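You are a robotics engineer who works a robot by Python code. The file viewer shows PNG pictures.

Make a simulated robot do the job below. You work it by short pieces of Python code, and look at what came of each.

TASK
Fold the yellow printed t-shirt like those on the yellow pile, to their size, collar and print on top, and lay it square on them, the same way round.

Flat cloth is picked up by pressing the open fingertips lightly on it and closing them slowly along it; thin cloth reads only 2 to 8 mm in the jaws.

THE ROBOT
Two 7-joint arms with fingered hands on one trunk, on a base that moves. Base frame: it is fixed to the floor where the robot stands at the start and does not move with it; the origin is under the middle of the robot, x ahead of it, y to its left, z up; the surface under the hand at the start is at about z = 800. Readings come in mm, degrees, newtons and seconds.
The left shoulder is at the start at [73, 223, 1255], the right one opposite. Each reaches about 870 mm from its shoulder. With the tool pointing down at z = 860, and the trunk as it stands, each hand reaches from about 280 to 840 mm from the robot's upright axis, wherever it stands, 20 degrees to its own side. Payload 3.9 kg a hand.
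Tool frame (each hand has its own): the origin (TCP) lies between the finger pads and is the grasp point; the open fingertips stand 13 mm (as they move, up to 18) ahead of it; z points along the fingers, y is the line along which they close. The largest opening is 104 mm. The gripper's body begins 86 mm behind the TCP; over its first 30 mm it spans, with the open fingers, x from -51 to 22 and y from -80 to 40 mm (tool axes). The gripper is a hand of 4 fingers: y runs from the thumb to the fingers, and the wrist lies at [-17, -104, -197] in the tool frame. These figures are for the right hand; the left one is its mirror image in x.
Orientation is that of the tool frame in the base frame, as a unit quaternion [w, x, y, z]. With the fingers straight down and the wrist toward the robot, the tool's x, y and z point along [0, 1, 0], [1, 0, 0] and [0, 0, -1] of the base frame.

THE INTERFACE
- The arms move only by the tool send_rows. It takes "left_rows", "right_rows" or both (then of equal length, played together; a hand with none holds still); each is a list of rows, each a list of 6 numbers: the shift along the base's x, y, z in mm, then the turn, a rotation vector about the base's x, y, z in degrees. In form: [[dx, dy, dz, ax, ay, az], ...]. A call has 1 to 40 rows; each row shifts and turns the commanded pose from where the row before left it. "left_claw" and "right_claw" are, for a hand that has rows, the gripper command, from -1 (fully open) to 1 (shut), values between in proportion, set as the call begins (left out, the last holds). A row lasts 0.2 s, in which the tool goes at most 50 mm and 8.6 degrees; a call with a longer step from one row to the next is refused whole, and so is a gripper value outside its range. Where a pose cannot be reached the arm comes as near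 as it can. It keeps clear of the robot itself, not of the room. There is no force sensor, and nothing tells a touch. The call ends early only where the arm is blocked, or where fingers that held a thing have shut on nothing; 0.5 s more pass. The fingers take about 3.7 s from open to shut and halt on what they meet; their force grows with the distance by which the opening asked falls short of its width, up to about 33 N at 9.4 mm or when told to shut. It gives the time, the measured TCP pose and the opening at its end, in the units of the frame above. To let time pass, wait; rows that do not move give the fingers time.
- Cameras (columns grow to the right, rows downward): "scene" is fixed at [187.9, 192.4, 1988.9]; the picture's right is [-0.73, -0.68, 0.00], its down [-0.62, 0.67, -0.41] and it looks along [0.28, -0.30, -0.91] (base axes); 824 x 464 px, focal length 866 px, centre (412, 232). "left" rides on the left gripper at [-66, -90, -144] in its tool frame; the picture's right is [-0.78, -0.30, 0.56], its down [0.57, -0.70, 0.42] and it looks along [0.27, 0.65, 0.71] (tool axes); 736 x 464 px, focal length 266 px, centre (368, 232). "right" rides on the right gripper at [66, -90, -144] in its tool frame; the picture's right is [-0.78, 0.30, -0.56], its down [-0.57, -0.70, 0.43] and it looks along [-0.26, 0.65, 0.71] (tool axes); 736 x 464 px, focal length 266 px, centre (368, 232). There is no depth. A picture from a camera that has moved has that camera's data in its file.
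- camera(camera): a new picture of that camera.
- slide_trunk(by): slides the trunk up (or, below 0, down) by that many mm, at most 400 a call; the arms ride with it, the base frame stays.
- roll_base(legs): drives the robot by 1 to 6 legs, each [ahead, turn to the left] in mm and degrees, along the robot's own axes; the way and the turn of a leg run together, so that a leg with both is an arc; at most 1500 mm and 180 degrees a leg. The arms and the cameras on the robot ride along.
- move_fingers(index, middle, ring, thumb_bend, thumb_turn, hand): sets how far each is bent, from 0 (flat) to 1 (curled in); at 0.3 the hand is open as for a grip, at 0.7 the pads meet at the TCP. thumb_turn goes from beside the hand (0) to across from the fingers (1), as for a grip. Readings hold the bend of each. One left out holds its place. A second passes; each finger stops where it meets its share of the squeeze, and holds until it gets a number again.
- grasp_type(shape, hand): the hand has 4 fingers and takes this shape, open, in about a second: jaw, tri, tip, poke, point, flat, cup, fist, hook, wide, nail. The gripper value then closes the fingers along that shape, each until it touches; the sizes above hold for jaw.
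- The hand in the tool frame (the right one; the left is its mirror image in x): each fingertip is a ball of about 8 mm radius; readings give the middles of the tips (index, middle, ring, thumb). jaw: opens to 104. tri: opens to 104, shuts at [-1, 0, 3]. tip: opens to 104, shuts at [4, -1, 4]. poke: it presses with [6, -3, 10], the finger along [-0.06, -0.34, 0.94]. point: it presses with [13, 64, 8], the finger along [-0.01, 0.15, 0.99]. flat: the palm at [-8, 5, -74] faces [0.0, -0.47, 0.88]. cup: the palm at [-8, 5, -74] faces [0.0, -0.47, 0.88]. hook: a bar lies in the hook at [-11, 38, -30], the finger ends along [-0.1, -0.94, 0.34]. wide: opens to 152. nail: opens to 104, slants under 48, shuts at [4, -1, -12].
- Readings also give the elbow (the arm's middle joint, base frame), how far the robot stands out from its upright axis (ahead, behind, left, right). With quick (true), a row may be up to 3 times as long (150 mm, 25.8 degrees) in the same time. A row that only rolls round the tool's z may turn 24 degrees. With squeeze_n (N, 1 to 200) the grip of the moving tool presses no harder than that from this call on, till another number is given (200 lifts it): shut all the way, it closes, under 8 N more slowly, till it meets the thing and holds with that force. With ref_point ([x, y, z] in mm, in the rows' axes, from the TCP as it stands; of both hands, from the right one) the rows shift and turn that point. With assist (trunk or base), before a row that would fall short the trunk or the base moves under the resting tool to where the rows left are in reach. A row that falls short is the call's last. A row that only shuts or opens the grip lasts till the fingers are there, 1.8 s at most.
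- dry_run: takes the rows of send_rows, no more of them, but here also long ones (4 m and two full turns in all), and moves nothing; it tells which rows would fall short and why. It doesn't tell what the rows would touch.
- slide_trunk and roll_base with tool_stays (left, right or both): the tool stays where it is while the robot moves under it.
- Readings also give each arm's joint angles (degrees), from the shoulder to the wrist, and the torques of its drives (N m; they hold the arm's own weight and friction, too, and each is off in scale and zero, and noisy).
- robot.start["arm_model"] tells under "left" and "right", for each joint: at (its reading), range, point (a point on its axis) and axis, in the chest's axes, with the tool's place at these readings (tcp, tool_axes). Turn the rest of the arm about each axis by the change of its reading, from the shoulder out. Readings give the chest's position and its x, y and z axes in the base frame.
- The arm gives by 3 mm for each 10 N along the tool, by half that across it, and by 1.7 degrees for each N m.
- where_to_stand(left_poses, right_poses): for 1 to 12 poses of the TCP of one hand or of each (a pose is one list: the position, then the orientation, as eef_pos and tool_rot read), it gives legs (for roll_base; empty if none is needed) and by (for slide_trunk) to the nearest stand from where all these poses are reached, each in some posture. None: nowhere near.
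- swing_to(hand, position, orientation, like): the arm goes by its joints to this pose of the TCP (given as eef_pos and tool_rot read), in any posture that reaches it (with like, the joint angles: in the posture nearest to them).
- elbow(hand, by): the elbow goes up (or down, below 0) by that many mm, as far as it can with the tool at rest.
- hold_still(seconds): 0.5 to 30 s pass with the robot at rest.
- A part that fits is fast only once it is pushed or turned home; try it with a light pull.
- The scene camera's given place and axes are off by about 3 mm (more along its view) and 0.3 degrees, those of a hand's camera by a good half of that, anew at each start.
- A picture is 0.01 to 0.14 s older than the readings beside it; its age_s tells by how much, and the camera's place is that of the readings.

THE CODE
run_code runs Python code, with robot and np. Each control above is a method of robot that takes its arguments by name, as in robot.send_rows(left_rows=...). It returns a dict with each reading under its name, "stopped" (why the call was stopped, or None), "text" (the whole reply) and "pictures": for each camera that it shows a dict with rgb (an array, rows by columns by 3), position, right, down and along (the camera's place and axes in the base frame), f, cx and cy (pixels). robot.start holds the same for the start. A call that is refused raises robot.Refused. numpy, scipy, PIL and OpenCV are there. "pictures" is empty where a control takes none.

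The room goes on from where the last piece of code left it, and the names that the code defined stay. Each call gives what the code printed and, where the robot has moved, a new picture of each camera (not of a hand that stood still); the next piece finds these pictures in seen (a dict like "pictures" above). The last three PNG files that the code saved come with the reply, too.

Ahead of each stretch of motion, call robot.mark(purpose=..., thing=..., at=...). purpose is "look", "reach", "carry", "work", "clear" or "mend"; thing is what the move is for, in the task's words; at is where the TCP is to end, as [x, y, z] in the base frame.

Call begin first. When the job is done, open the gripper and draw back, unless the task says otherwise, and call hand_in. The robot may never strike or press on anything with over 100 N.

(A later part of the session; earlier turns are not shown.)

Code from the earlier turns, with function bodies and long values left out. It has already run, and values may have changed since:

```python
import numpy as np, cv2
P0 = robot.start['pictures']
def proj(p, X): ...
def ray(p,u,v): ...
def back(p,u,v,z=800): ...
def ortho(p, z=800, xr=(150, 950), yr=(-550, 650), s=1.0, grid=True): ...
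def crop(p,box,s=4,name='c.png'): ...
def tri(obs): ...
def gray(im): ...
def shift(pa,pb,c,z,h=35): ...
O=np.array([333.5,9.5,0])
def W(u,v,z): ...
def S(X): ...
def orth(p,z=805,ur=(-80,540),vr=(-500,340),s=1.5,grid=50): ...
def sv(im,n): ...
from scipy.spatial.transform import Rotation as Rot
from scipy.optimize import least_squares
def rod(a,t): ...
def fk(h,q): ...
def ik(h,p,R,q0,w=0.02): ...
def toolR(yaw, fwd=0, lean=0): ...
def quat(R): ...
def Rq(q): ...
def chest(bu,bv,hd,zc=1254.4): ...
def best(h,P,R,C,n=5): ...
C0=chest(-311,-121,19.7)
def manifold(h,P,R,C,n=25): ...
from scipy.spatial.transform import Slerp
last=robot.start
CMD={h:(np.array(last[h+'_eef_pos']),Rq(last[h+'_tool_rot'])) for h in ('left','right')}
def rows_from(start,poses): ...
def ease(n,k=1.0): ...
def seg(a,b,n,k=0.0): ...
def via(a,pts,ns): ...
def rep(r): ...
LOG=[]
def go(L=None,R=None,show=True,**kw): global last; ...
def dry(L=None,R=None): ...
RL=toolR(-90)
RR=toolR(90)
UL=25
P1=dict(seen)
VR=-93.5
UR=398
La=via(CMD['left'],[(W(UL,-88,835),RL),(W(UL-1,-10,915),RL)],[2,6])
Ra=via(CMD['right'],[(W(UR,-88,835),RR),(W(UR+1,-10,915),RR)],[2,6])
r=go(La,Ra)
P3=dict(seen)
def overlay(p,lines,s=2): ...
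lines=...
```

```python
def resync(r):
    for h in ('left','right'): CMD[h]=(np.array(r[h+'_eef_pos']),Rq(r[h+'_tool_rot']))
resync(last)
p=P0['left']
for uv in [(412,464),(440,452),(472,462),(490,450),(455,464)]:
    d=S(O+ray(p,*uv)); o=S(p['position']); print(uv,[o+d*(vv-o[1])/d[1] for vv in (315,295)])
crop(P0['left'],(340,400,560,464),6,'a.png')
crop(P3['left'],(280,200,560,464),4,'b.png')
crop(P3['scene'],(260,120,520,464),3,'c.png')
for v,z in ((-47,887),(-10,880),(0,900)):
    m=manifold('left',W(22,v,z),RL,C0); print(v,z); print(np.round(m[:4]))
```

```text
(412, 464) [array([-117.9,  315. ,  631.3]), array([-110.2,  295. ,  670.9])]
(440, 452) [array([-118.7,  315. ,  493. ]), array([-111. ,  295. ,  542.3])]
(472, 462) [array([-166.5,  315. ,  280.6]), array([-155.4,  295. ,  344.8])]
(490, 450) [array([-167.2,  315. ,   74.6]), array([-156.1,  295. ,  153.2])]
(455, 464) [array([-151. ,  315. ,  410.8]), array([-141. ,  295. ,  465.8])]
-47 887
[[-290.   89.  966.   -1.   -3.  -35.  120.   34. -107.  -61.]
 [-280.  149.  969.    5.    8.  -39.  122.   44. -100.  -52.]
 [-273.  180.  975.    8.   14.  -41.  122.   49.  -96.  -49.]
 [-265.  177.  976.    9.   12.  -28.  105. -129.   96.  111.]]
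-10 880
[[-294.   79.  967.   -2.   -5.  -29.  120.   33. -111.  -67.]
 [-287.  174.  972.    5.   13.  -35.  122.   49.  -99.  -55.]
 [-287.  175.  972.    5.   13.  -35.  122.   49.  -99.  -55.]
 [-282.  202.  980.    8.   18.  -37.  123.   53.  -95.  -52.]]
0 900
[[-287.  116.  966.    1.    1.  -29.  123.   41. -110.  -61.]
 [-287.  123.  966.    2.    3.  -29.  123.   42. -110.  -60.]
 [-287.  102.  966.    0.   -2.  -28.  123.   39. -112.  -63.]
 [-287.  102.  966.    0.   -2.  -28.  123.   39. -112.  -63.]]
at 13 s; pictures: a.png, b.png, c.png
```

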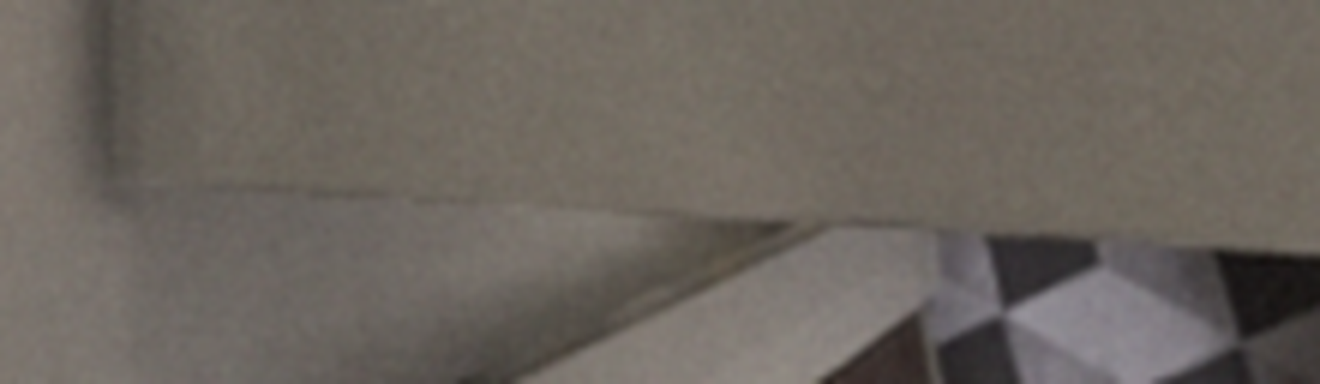

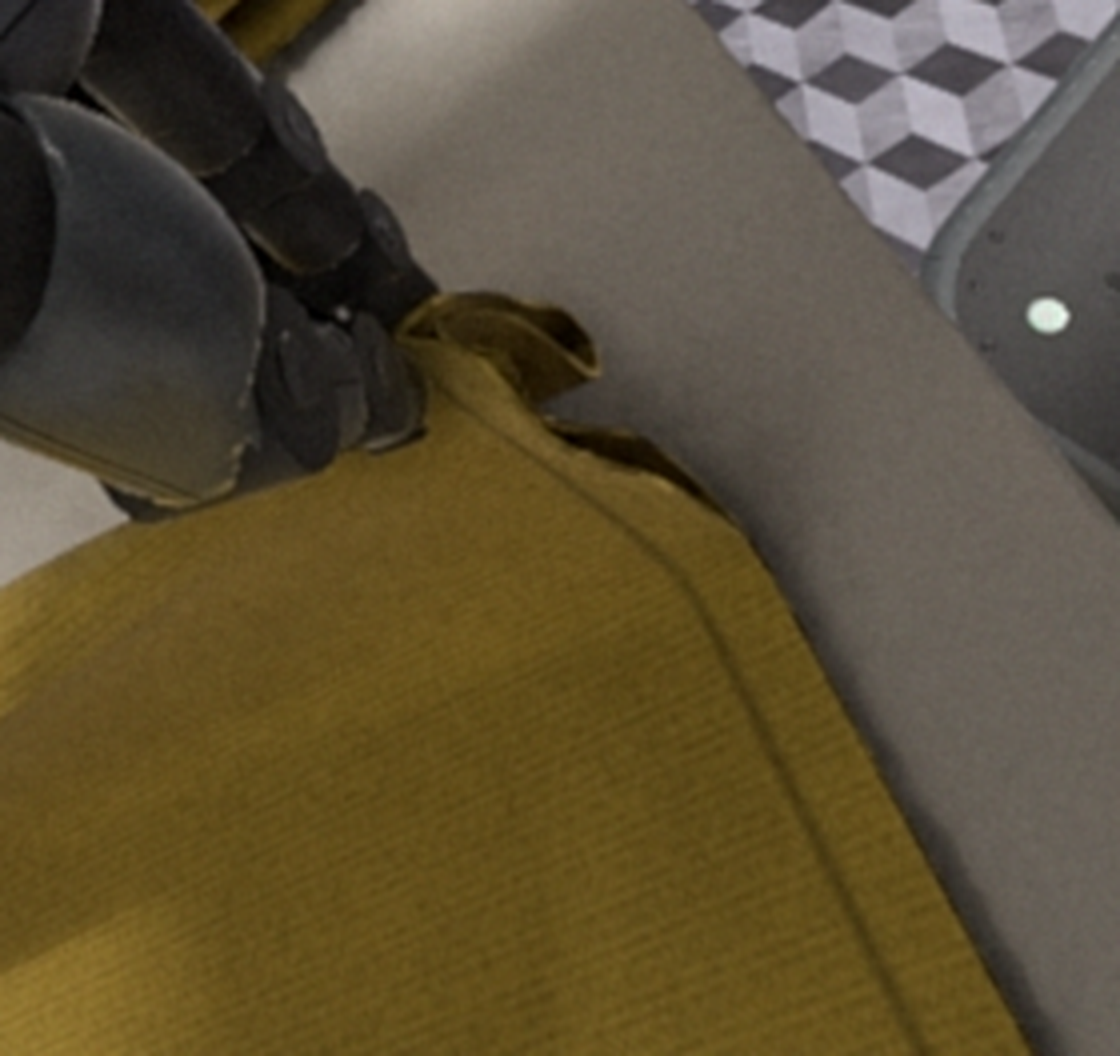

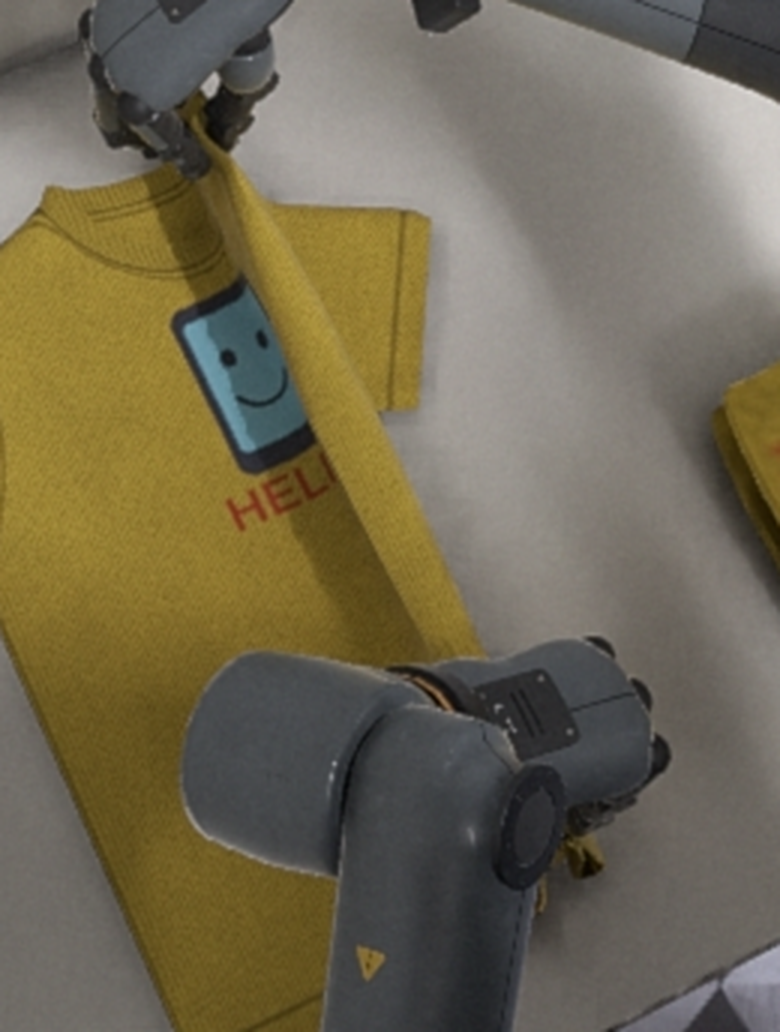

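```python
robot.mark(purpose='mend',thing='left elbow, away from the side wall',at=[float(x) for x in CMD['left'][0]])
r=robot.elbow(hand='left',by=-14); last=r; rep(r)
robot.mark(purpose='work',thing='yellow t-shirt, lift right side fold line',at=[float(x) for x in W(372,50,975)])
def farU(l,v,z,D=372.5): return l[0]+np.sqrt(D*D-(v-l[1])**2-(z-l[2])**2)
l=(22,-45,890); 
La=seg(CMD['left'],(W(*l),RL),4); Ra=seg(CMD['right'],(W(farU(l,0,930),0,930),RR),4)
r=go(La,Ra)
```

```text
t 14.2 stopped None chest z 1254.7 base [-0.6, 1.3, -0.1]
left tcp [ 26.4 -46.  886.3] err [ 1.   0.9 -0.5] w 0.0 elbow [-273.  170.  973.] tipz [881.7 882.2 886.  883. ]
   q [7.6, 11.8, -40.0, 121.6, 47.7, -96.5, -50.6] tq [11.33, -2.79, 2.31, 5.89, 0.06, 0.32, -0.02] bend [0.69, 0.71, 0.72, 0.7, 1.0]
right tcp [397.8 -42.7 883.3] err [ 0.8 -1.5 -0.5] w 0.0 elbow [ 105. -307. 1133.] tipz [877.7 879.1 883.7 879. ]
   q [53.2, 31.1, -37.9, 53.5, 84.0, -66.7, -56.7] tq [14.28, 4.07, 8.61, 3.72, -0.33, 0.42, 0.03] bend [0.68, 0.7, 0.72, 0.7, 1.0]
t 15.7 stopped None chest z 1254.7 base [-0.6, 1.3, -0.1]
left tcp [ 22.9 -45.1 890.1] err [ 0.9 -0.1  0.1] w 0.0 elbow [-270.  186.  977.] tipz [885.5 885.9 889.6 886.9]
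   q [9.1, 14.9, -41.1, 123.0, 49.9, -95.0, -47.7] tq [10.73, -2.64, 3.11, 5.6, 0.02, 0.33, -0.05] bend [0.69, 0.71, 0.72, 0.7, 1.0]
right tcp [390.2  -1.9 929.9] err [ 0.6 -1.9 -0.1] w 0.0 elbow [ 111. -296. 1145.] tipz [924.3 925.7 930.3 925.6]
   q [56.4, 30.3, -38.5, 58.1, 81.9, -68.5, -48.6] tq [14.94, 3.25, 9.27, 3.59, -0.27, 0.57, 0.0] bend [0.68, 0.7, 0.72, 0.7, 1.0]
at 16 s; pictures: scene, right, left
```

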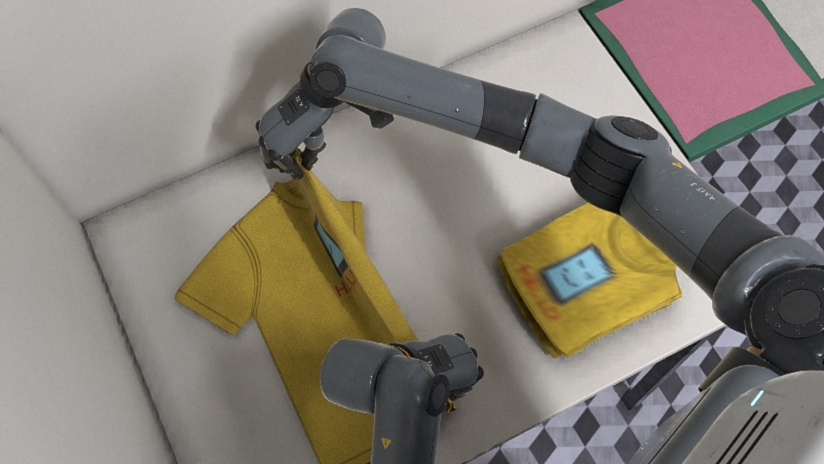

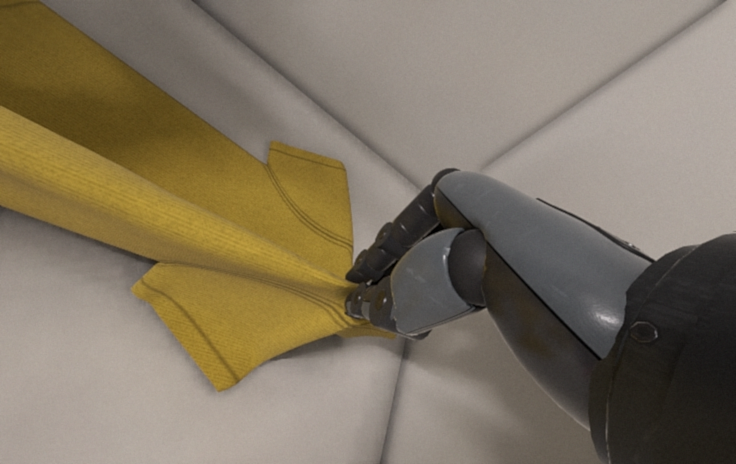

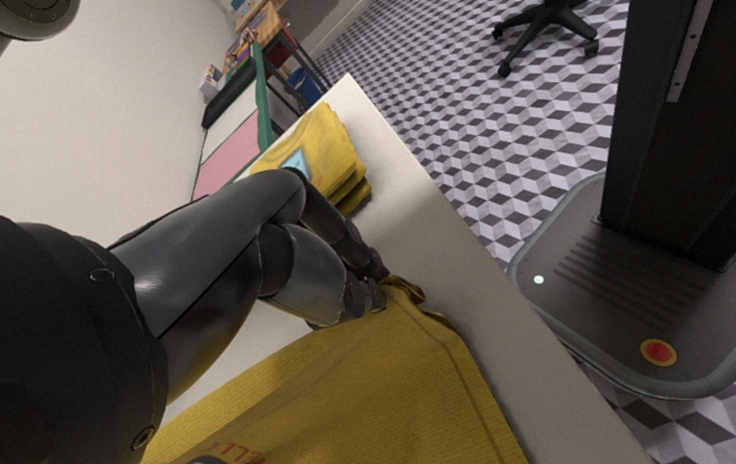

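```python
Ra=via(CMD['right'],[(W(farU(l,25,960),25,960),RR),(W(farU(l,48,988),48,988),RR)],[3,3])
r=go(None,Ra)
```

```text
t 17.6 stopped None chest z 1254.6 base [-0.6, 1.3, -0.1]
left tcp [ 22.8 -44.7 890.2] err [0.8 0.3 0.2] w 0.0 elbow [-270.  186.  977.] tipz [885.6 886.  889.7 887. ]
   q [9.2, 14.9, -41.1, 123.0, 49.9, -95.0, -47.7] tq [10.77, -2.67, 3.08, 5.74, 0.04, 0.34, -0.06] bend [0.69, 0.71, 0.72, 0.7, 1.0]
right tcp [369.2  46.9 988.2] err [ 0.1 -1.1  0.2] w 0.0 elbow [ 117. -284. 1160.] tipz [982.6 984.  988.6 983.9]
   q [60.1, 29.2, -38.9, 64.6, 79.4, -71.1, -38.5] tq [14.93, 2.96, 10.32, 3.35, -0.38, 0.58, -0.01] bend [0.68, 0.7, 0.72, 0.7, 1.0]
at 18 s; pictures: scene, right
```

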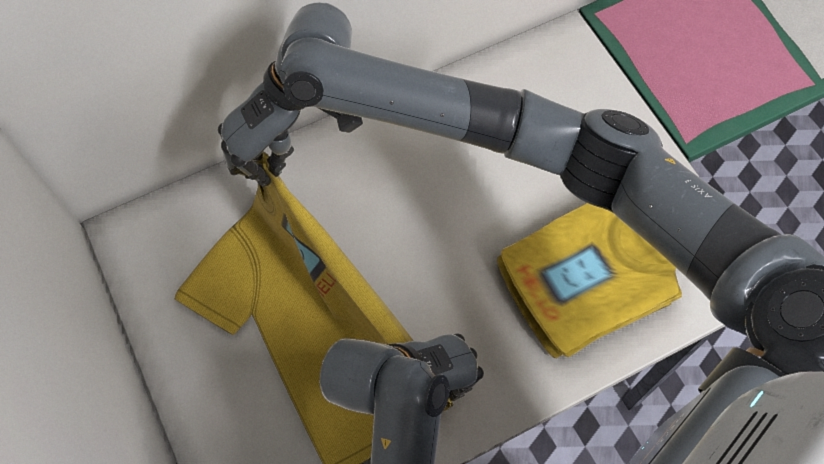

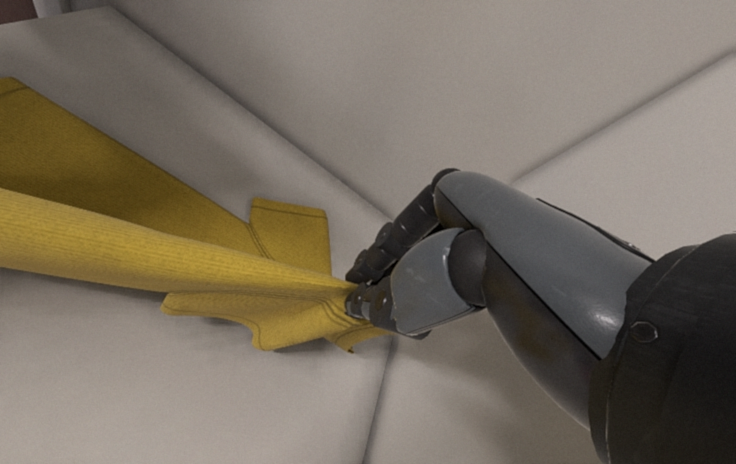

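```python
P4=dict(seen); P4['left']=robot.camera(camera='left')['pictures']['left']
crop(P4['right'],(100,170,440,400),4,'a.png')
crop(P4['scene'],(170,100,480,420),3,'b.png')
crop(P4['left'],(100,180,560,464),3,'c.png')
for uv in [(262,350),(160,308),(352,352)]:
    print(uv,[S(back(P4['right'],*uv,z)) for z in (803,830,860)])
```

```text
(262, 350) [array([364.8,  21.7, 803. ]), array([359.8,  16.4, 830. ]), array([354.2,  10.5, 860. ])]
(160, 308) [array([257.5,  13.4, 803. ]), array([261.3,   8.8, 830. ]), array([265.5,   3.6, 860. ])]
(352, 352) [array([470. ,  67.8, 803. ]), array([456.4,  58.7, 830. ]), array([441.2,  48.5, 860. ])]
at 18 s; pictures: a.png, b.png, c.png
```

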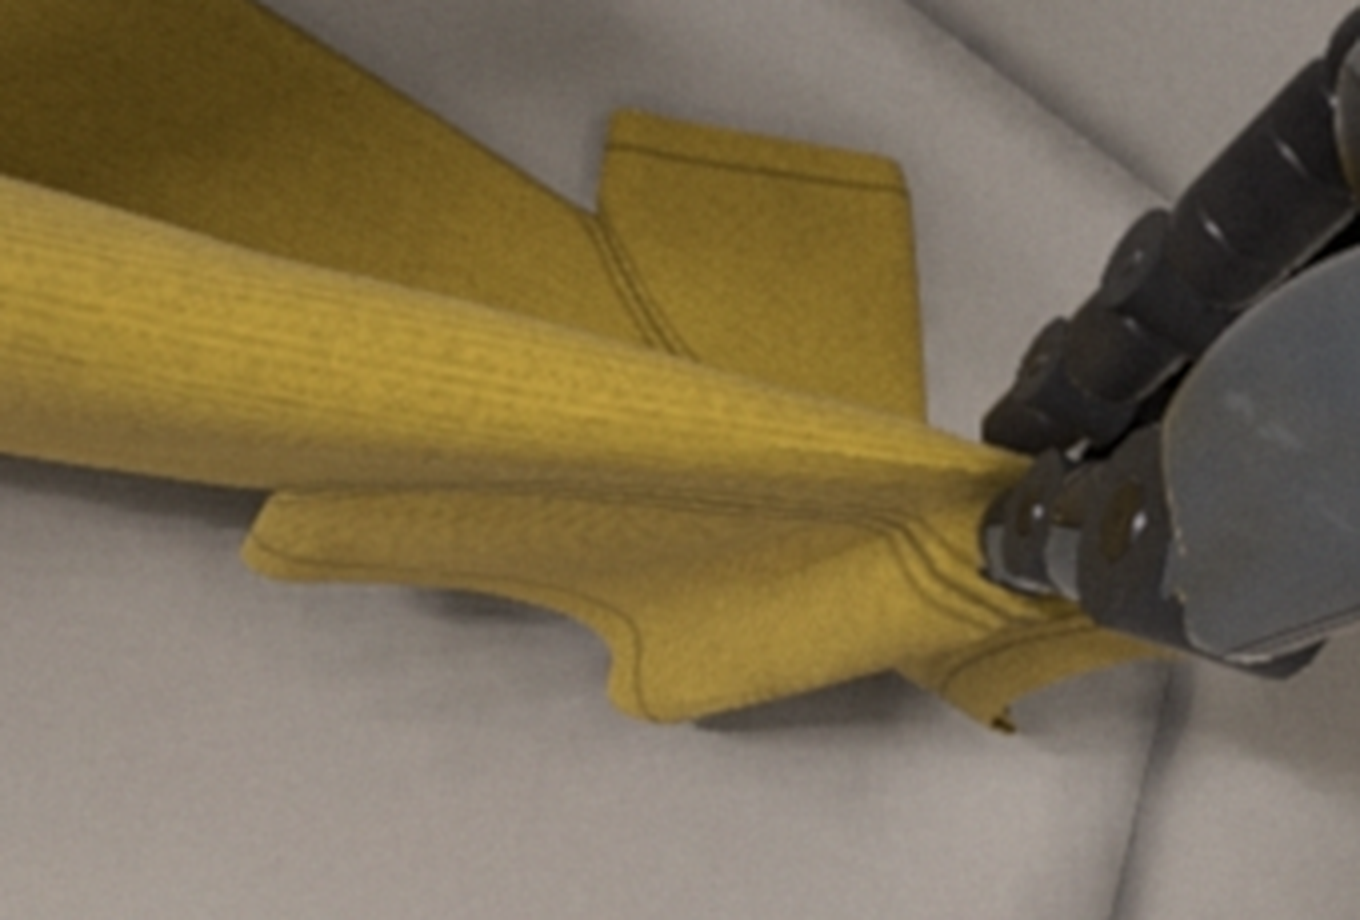

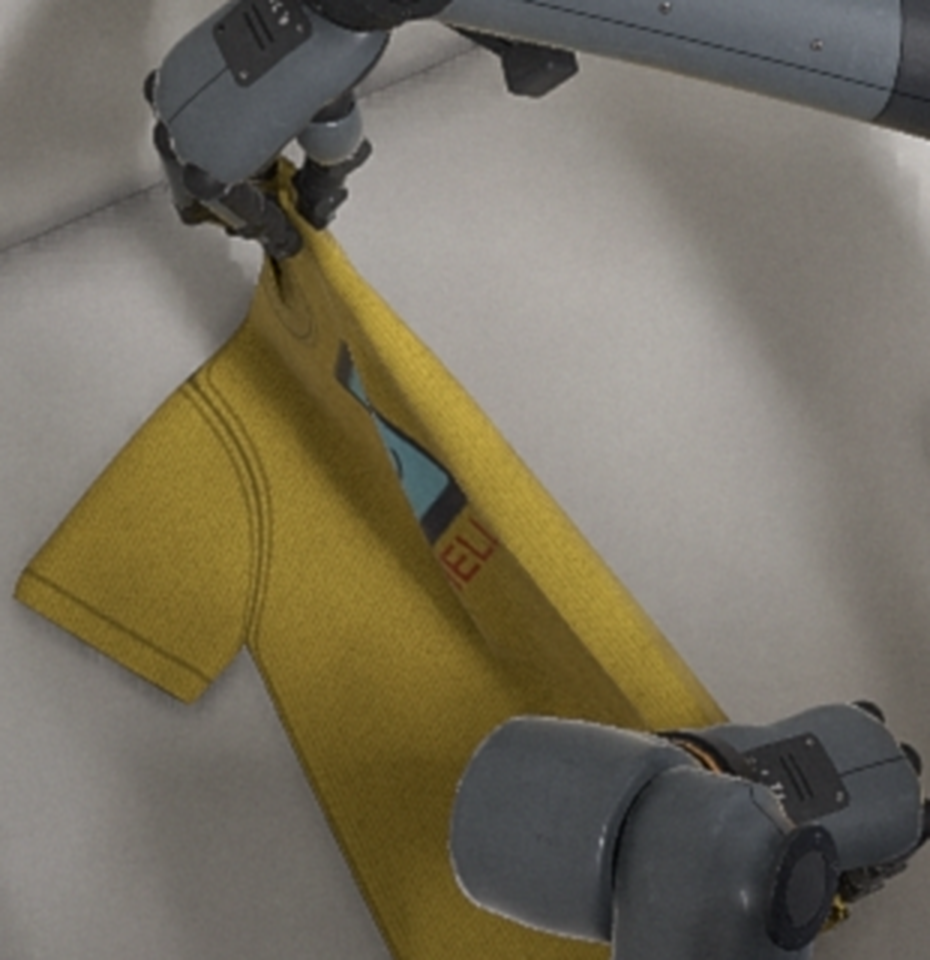

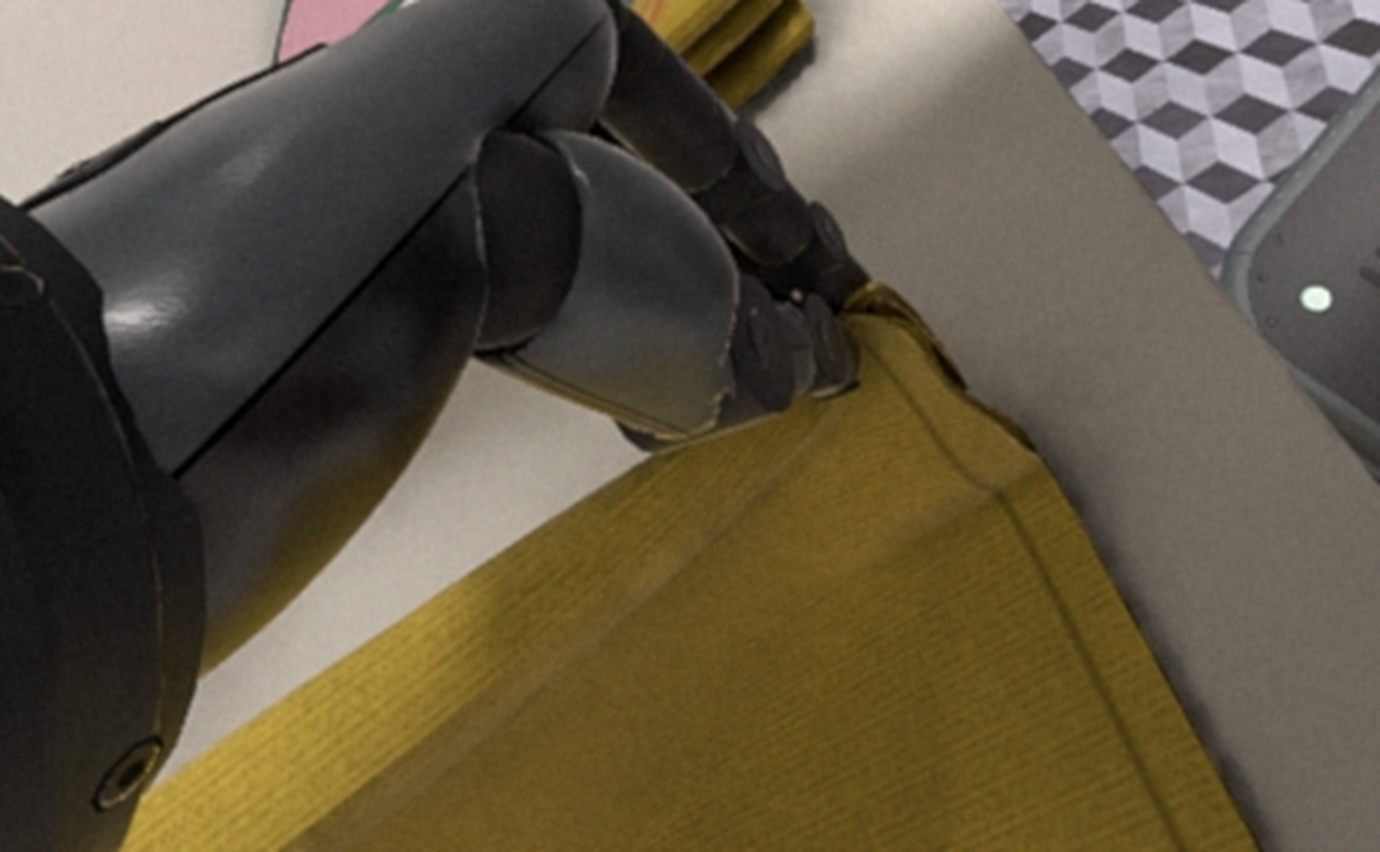

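```python
robot.mark(purpose='work',thing='yellow t-shirt, fold right side under',at=[float(x) for x in W(397,-126,824)])
from scipy.interpolate import PchipInterpolator as PI
def fold_path(near,far,n,Rn,Rf,D=372.5,ts=None):
    near=np.array(near,float); far=np.array(far,float)
    ts=np.linspace(0,1,len(near)) if ts is None else ts
    N=PI(ts,near)(np.arange(1,n+1)/n); F=PI(ts,far)(np.arange(1,n+1)/n); A=[];B=[]
    for a,f in zip(N,F):
        A.append((W(*a[:3]),Rn(a[3]))); B.append((W(farU(a,f[0],f[1],D),f[0],f[1]),Rf(f[2])))
    return A,B
near=[(22,-45,890,0),(23,-52,872,0),(24,-75,846,3),(25,-103,830,8),(25,-126,824,12)]
far=[(48,988,0),(-4,960,0),(-52,897,4),(-96,845,10),(-126,824,15)]
La,Ra=fold_path(near,far,18,lambda a:toolR(-90,0,a),lambda a:toolR(90,0,a))
r=go(La,Ra)
```

```text
t 22.4 stopped None chest z 1255.5 base [-0.6, 1.3, -0.1]
left tcp [  25.3 -126.2  824.3] err [ 0.3 -0.2  0.3] w 0.0 elbow [-207.  178.  994.] tipz [819.2 819.6 823.8 823.1]
   q [22.4, 11.8, -64.4, 107.9, 39.2, -83.4, -32.5] tq [12.13, -4.11, 4.44, 5.81, -0.3, 0.26, -0.02] bend [0.69, 0.71, 0.72, 0.7, 1.0]
right tcp [ 397.4 -128.   824.2] err [-0.1 -2.   0.2] w 0.0 elbow [  88. -339. 1109.] tipz [820.1 821.7 824.6 817.3]
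   q [44.9, 33.1, -24.9, 41.4, 98.3, -68.3, -84.2] tq [13.79, 4.72, 6.34, 4.36, 0.08, 0.21, 0.09] bend [0.68, 0.7, 0.72, 0.7, 1.0]
at 22 s; pictures: scene, right, left
```

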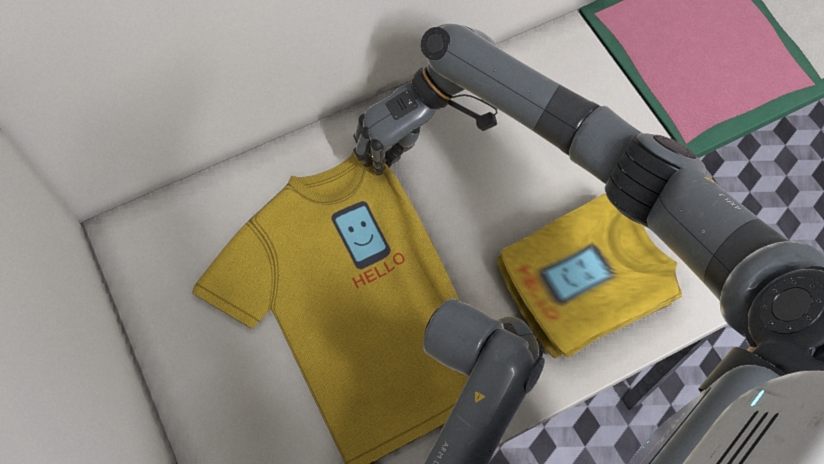

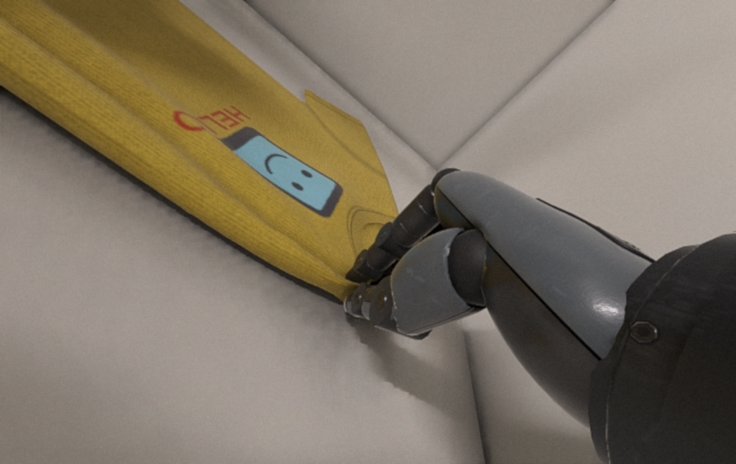

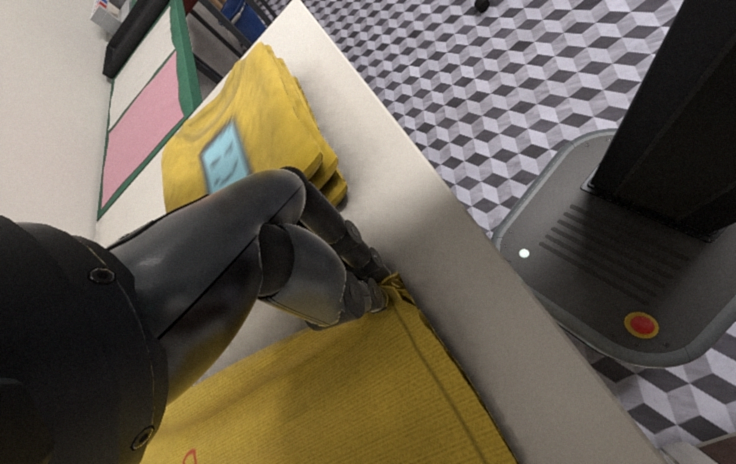

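```python
robot.mark(purpose='clear',thing='yellow t-shirt, let go of right fold',at=[float(x) for x in W(390,-145,890)])
RL2=CMD['left'][1]; RR2=CMD['right'][1]
La=via(CMD['left'],[(W(25,-130,828),RL2),(W(25,-133,850),toolR(-90,0,8)),(W(35,-128,890),toolR(-90,0,0))],[6,2,2])
Ra=via(CMD['right'],[(W(397,-131,829),RR2),(W(397,-139,851),RR2),(W(385,-148,890),toolR(90,0,5))],[6,2,2])
r=go(La,Ra,left_claw=0.25,right_claw=0.25)
```

```text
t 25.0 stopped None chest z 1255.1 base [-0.6, 1.3, -0.1]
left tcp [  35.4 -127.2  890.2] err [0.4 0.8 0.2] w 38.9 elbow [-203.  205. 1003.] tipz [886.4 885.6 889.8 887.5]
   q [24.1, 16.4, -56.7, 116.8, 52.2, -81.3, -33.4] tq [13.66, -3.81, 5.21, 5.28, -0.18, 0.45, -0.02] bend [0.55, 0.55, 0.55, 0.54, 1.0]
right tcp [ 384.9 -150.3  889.2] err [-0.1 -2.3 -0.8] w 39.6 elbow [  75. -401. 1116.] tipz [887.8 887.5 890.8 883.8]
   q [39.2, 44.7, -28.3, 68.7, 91.0, -69.7, -62.0] tq [12.08, 5.7, 10.67, 4.21, 0.03, 0.3, 0.02] bend [0.55, 0.55, 0.55, 0.54, 1.0]
at 25 s; pictures: scene, right, left
```

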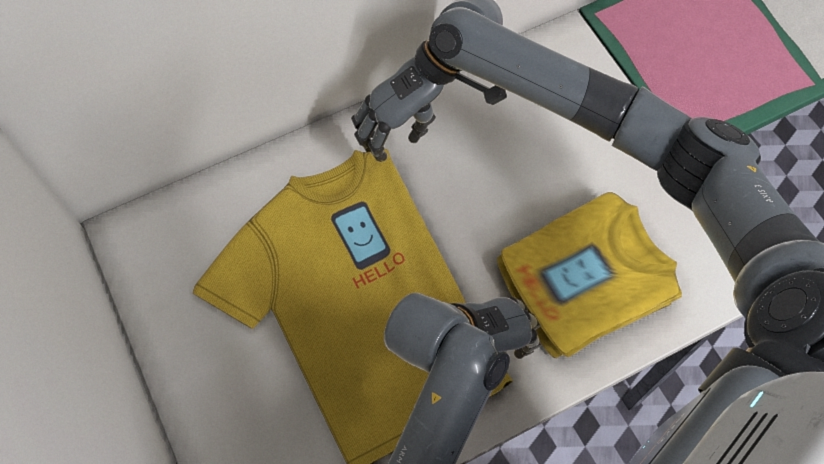

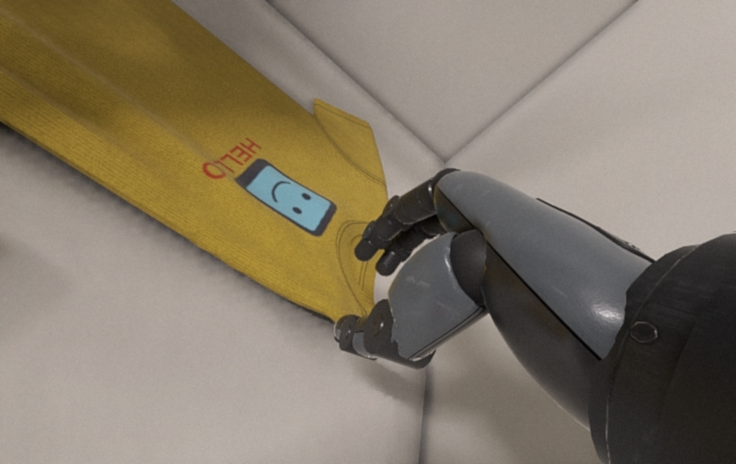

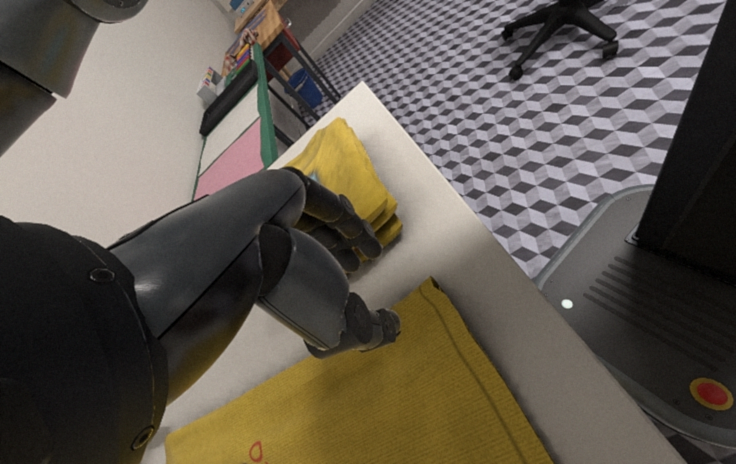

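```python
P5=dict(seen)
sv(orth(P5['scene'],808,(-60,500),(-260,260),2),'a.png')
sv(orth(P5['left'],808,(-60,300),(-260,160),2.5),'b.png')
sv(orth(P5['right'],808,(100,500),(-260,260),2),'c.png')
# pile height from the print, scene against left camera
for nm,(u,v) in dict(phone=(95,-290),hello=(95,-225)).items():
  c=W(u,v,0)
  for z in (855,):
    cc,s=shift(P0['scene'],P1['left'],c[:2],z,35)
    X,e=tri([(P0['scene'],proj(P0['scene'],[c[0],c[1],z])[0]),(P1['left'],proj(P1['left'],[*cc,z])[0])]); print(nm,S(X),e,s)
```

```text
phone [  94.3 -285.9  864. ] [array([-1.1, -0.7]), array([ 1.4, -0.7])] 0.973132
hello [  94.1 -220.7  865.2] [array([-1.4, -0.7]), array([ 1.6, -0.9])] 0.94706637
at 25 s; pictures: a.png, b.png, c.png
```

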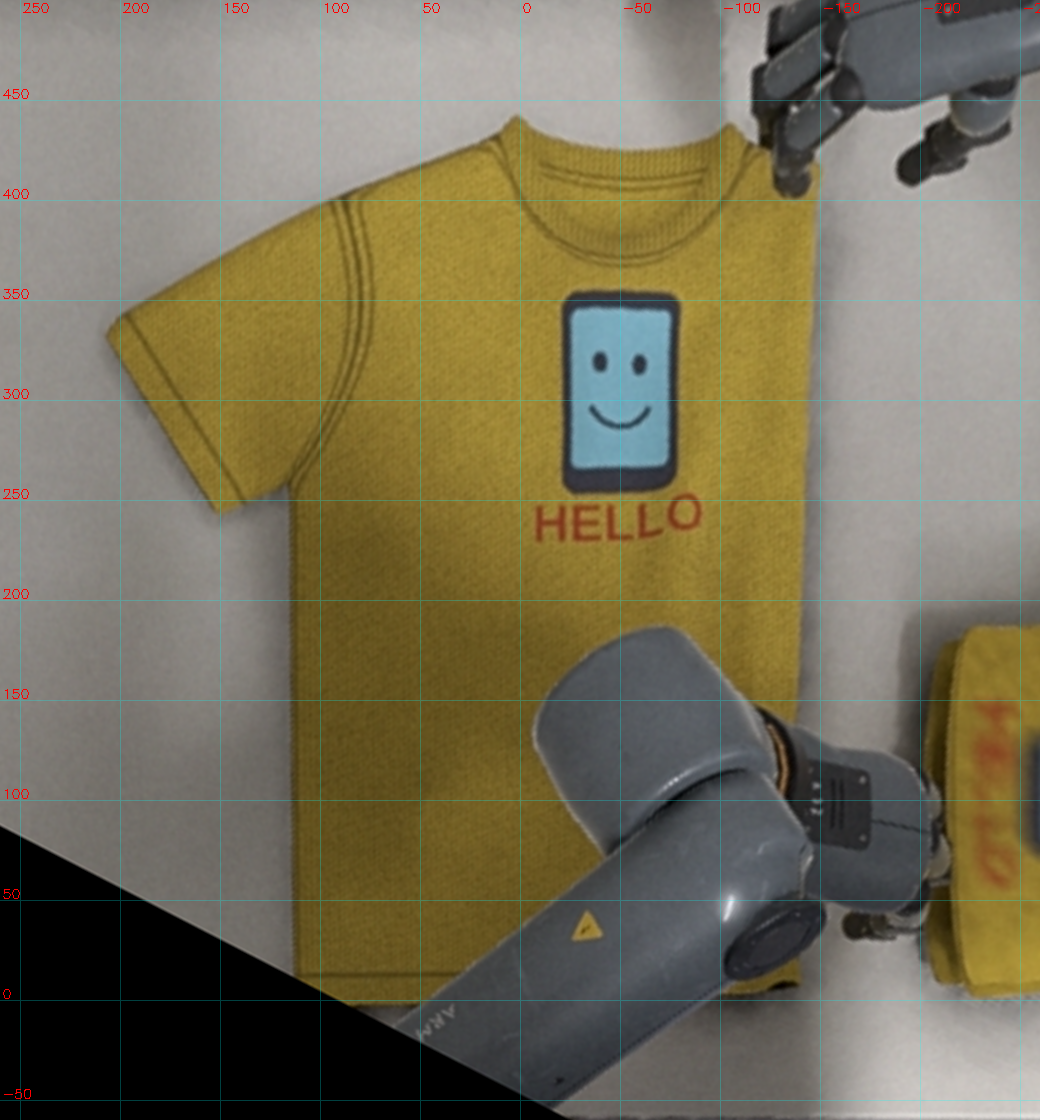

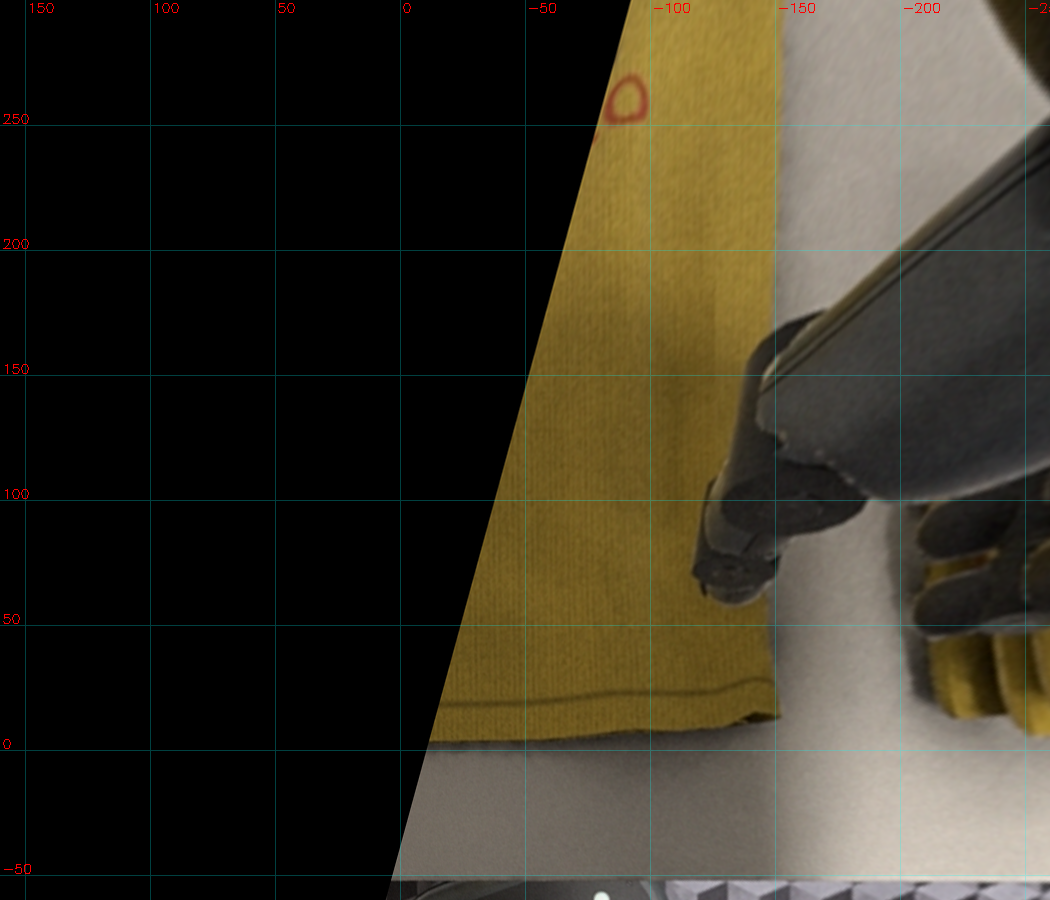

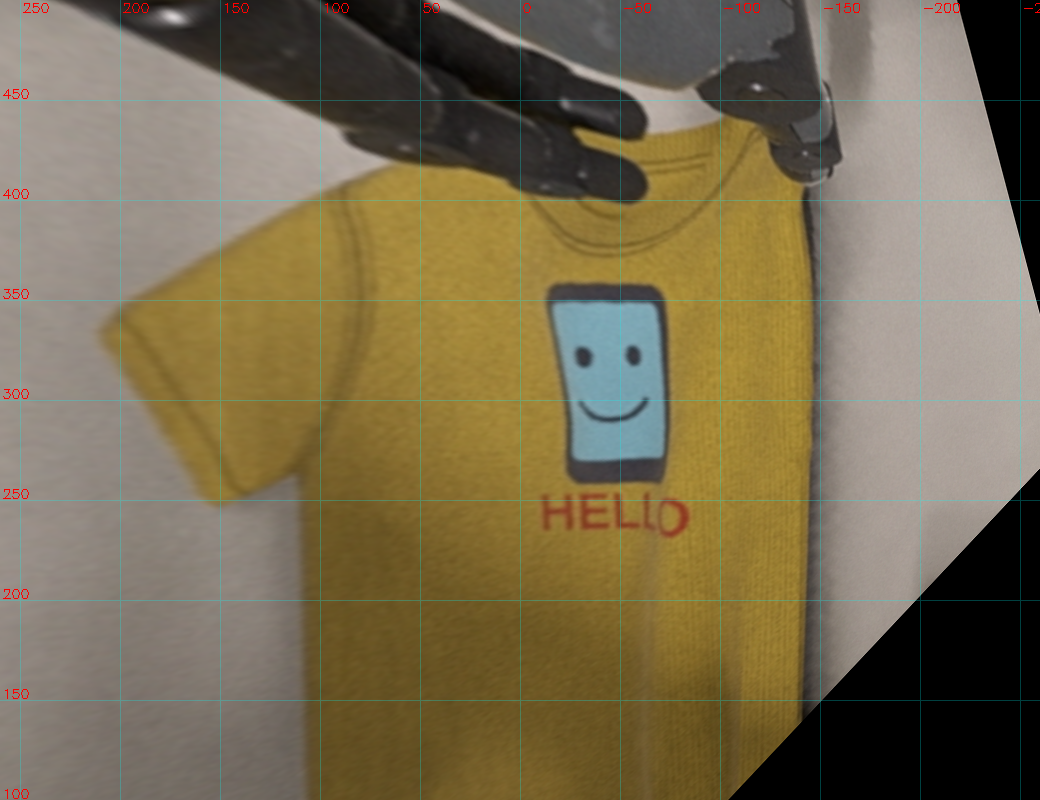

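```python
for hd in (-5,-15,-25):
  for zc in (1255,1200):
    C=chest(-311,-121,hd,zc)
    a=[best('left',W(398,v,z),toolR(-90),C)[0] for v,z in ((42,814),(-110,975),(70,824))]
    b=[best('right',W(25,v,z),toolR(90),C)[0] for v,z in ((42,814),(-110,950),(70,824))]
    c=[best('left',W(u,v,z),toolR(y),C)[0] for u,v,z,y in ((220,35,818,-10),(175,-420,1080,-90),(175,-215,875,-90))]
    d=[best('right',W(u,v,z),toolR(y),C)[0] for u,v,z,y in ((220,-115,818,15),(20,-420,1080,-70),(20,-215,875,-70))]
    print(hd,zc,np.array(a),np.array(b),np.array(c),np.array(d))
```

```text
-5 1255 [19.  0. 18.] [0. 0. 0.] [0. 0. 0.] [0. 0. 0.]
-5 1200 [6. 0. 6.] [0. 0. 0.] [0. 0. 0.] [0. 0. 0.]
-15 1255 [0. 0. 0.] [0. 0. 0.] [0. 0. 0.] [ 0. 17.  0.]
-15 1200 [0. 0. 0.] [0. 0. 0.] [0. 0. 0.] [ 0. 21.  0.]
-25 1255 [0. 0. 0.] [0. 0. 0.] [0. 0. 0.] [ 0. 19.  0.]
-25 1200 [0. 0. 0.] [0. 0. 0.] [0. 0. 0.] [ 0. 20.  0.]
at 25 s; pictures: none, as the robot has not moved
```

```python
def elb(h,P,R,C,q0,q2):
    c,Rc=C; p=Rc.T@(P-c); Rr=Rc.T@R
    def f(q):
        x,Rq_,_,_=fk(h,q); return np.r_[x-p,200*Rot.from_matrix(Rq_@Rr.T).as_rotvec(),2*(q[1]-q2)]
    s=least_squares(f,q0); return np.round(S(c+Rc@fk(h,s.x)[2][3])),np.round(s.x),round(np.linalg.norm(s.fun),1)
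q0=np.array(last['left_joint angles'])
for P in [(35,-127,890),(80,-120,905),(150,-110,920),(220,-100,930)]:
    print(P,[elb('left',W(*P),RL,C0,q0,q2)[0] for q2 in (16,22)])
for hd in (10,0,-17):
    print(hd,[elb('left',W(200,-100,925),RL,chest(-311,-121,hd),q0,q2)[0] for q2 in (16,22,30)])
for P in [(398,42,814),(398,-110,975),(398,70,824)]:
    print(P,[elb('left',W(*P),RL,chest(-311,-121,-17),np.array([50,30,-40,50,80,-60,-60.]),q2) for q2 in (20,35)])
```

```text
(35, -127, 890) [array([-204.,  203., 1001.]), array([-180.,  236., 1027.])]
(80, -120, 905) [array([-162.,  211., 1026.]), array([-141.,  240., 1056.])]
(150, -110, 920) [array([-105.,  215., 1075.]), array([ -87.,  240., 1115.])]
(220, -100, 930) [array([ -51.,  207., 1150.]), array([ -28.,  212., 1236.])]
10 [array([ -78.,  184., 1051.]), array([ -66.,  209., 1073.]), array([ -47.,  238., 1116.])]
0 [array([ -82.,  157., 1014.]), array([ -72.,  183., 1028.]), array([ -58.,  214., 1052.])]
-17 [array([-85., 122., 983.]), array([-77., 148., 992.]), array([ -66.,  181., 1009.])]
(398, 42, 814) [(array([  97.,   67., 1134.]), array([  55.,   20.,   46.,   24.,   16.,  -86., -102.]), np.float64(0.7)), (array([  78.,  128., 1114.]), array([ 44.,  35., -14.,  37.,  78., -79., -88.]), np.float64(0.0))]
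(398, -110, 975) [(array([  77.,   60., 1100.]), array([ 47.,  20.,   2.,  65.,  54., -96., -60.]), np.float64(0.0)), (array([  88.,  118., 1127.]), array([ 48.,  35., -19.,  67.,  76., -85., -54.]), np.float64(0.0))]
(398, 70, 824) [(array([  97.,   72., 1134.]), array([  56.,   21.,   54.,   26.,   10.,  -89., -104.]), np.float64(3.1)), (array([  78.,  132., 1116.]), array([ 44.,  35.,  -6.,  36.,  72., -83., -90.]), np.float64(0.0))]
at 25 s; pictures: none, as the robot has not moved
```

```python
robot.mark(purpose='reach',thing='yellow t-shirt, left side fold line',at=[float(x) for x in W(398,40,815)])
def spl(a,pts,n):
    P=np.array([a[0]]+[p[0] for p in pts]); ts=np.linspace(0,1,len(P)); t=np.arange(1,n+1)/n
    sl=Slerp(ts,Rot.from_matrix([a[1]]+[p[1] for p in pts]))
    return list(zip(PI(ts,P)(t),sl(t).as_matrix()))
La=spl(CMD['left'],[(W(110,-120,895),RL),(W(200,-105,900),RL)],12)
Ra=spl(CMD['right'],[(W(250,-285,930),RR),(W(70,-265,935),RR)],12)
d=dry(La,Ra)
if 'every row is in reach' in d['text']:
    r=go(La,Ra,left_claw=0.12,right_claw=0.12)
```

```text
every row is in reach
left fingertips at the last pose, as now bent (base frame): [[470.0, -179.0, 896.0], [488.0, -187.0, 896.0], [508.0, -194.0, 899.0], [497.0, -130.0, 897.0]]
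right fingertips at the last pose, as now bent (base frame): [[310.0, -236.0, 931.0], [329.0, -243.0, 931.0], [348.0, -251.0, 935.0], [300.0, -292.0, 932.0]]
t 28.4 stopped None chest z 1254.1 base [-0.5, 1.3, -0.1]
left tcp [ 200.7 -104.8  899.8] err [ 0.7  0.2 -0.2] w 44.0 elbow [ -81.  187. 1089.] tipz [895.6 895.6 898.7 896.9]
   q [51.6, 10.3, -53.1, 80.0, 74.5, -73.3, -47.3] tq [21.85, -0.46, 7.99, 4.41, -0.15, 0.36, -0.03] bend [0.52, 0.52, 0.53, 0.53, 1.0]
right tcp [  69.9 -267.3  934.5] err [-0.1 -2.3 -0.5] w 44.4 elbow [-129. -593. 1303.] tipz [930.3 930.2 933.9 930.9]
   q [-62.6, 92.7, 32.9, 144.0, 102.5, -36.2, -47.0] tq [2.94, 1.56, 8.9, 1.0, -0.31, 0.42, 0.02] bend [0.52, 0.52, 0.52, 0.53, 1.0]
at 28 s; pictures: scene, right, left
```

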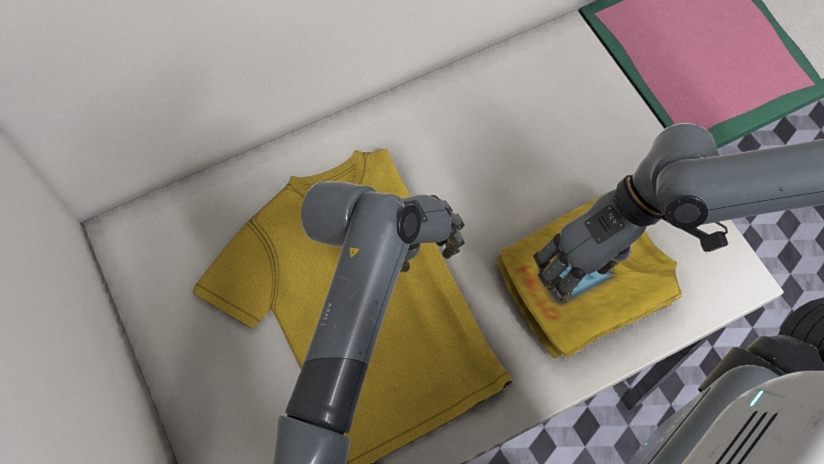

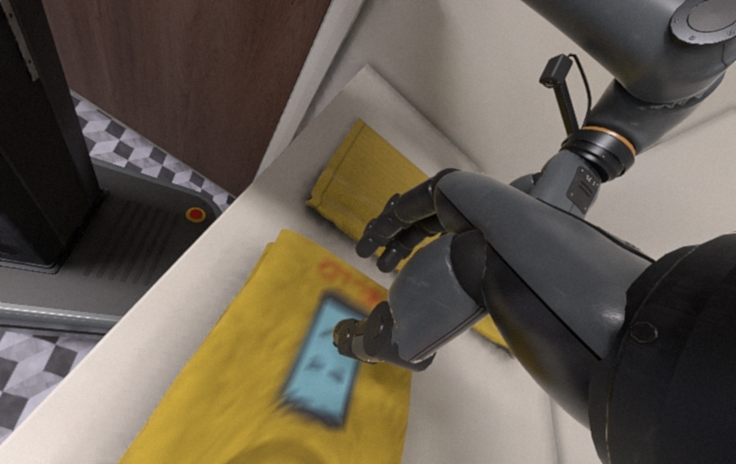

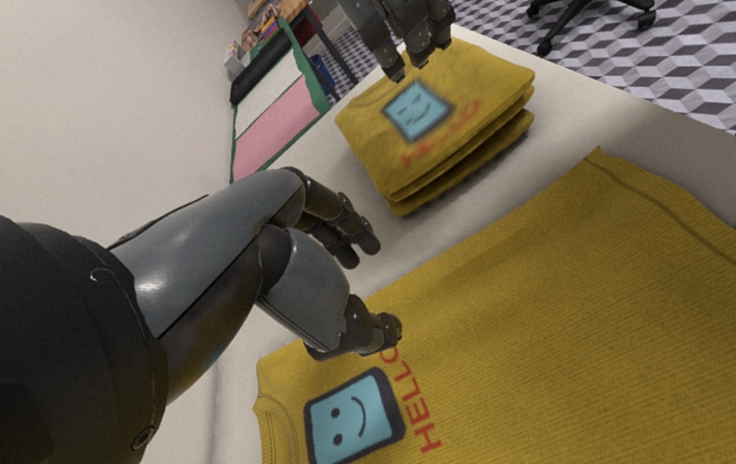

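```python
P6=dict(seen)
r=robot.roll_base(legs=[[0,-37]],tool_stays='both'); last=r; rep(r); print(r['stands out'])
```

```text
t 32.1 stopped None chest z 1255.0 base [-2.8, 0.9, -20.2]
left tcp [ 201.4 -107.6  899.4] err [ 1.4 -2.6 -0.6] w 44.0 elbow [ -47.  228. 1069.] tipz [895.2 895.3 898.5 896.5]
   q [34.3, 34.9, -42.1, 103.3, 71.8, -71.4, -37.5] tq [19.35, 1.97, 8.5, 4.14, -0.15, 0.41, -0.07] bend [0.52, 0.52, 0.53, 0.53, 1.0]
right tcp [  69.6 -269.6  934.4] err [-0.4 -4.6 -0.6] w 44.4 elbow [ -88. -541. 1386.] tipz [930.1 929.9 933.6 930.9]
   q [-66.3, 142.3, 48.4, 126.3, 144.4, -22.5, -68.3] tq [8.2, -1.43, 8.81, -0.76, -0.17, 0.32, 0.02] bend [0.52, 0.52, 0.52, 0.53, 1.0]
[580.0, 240.0, 430.0, 500.0]
at 32 s; pictures: scene
```

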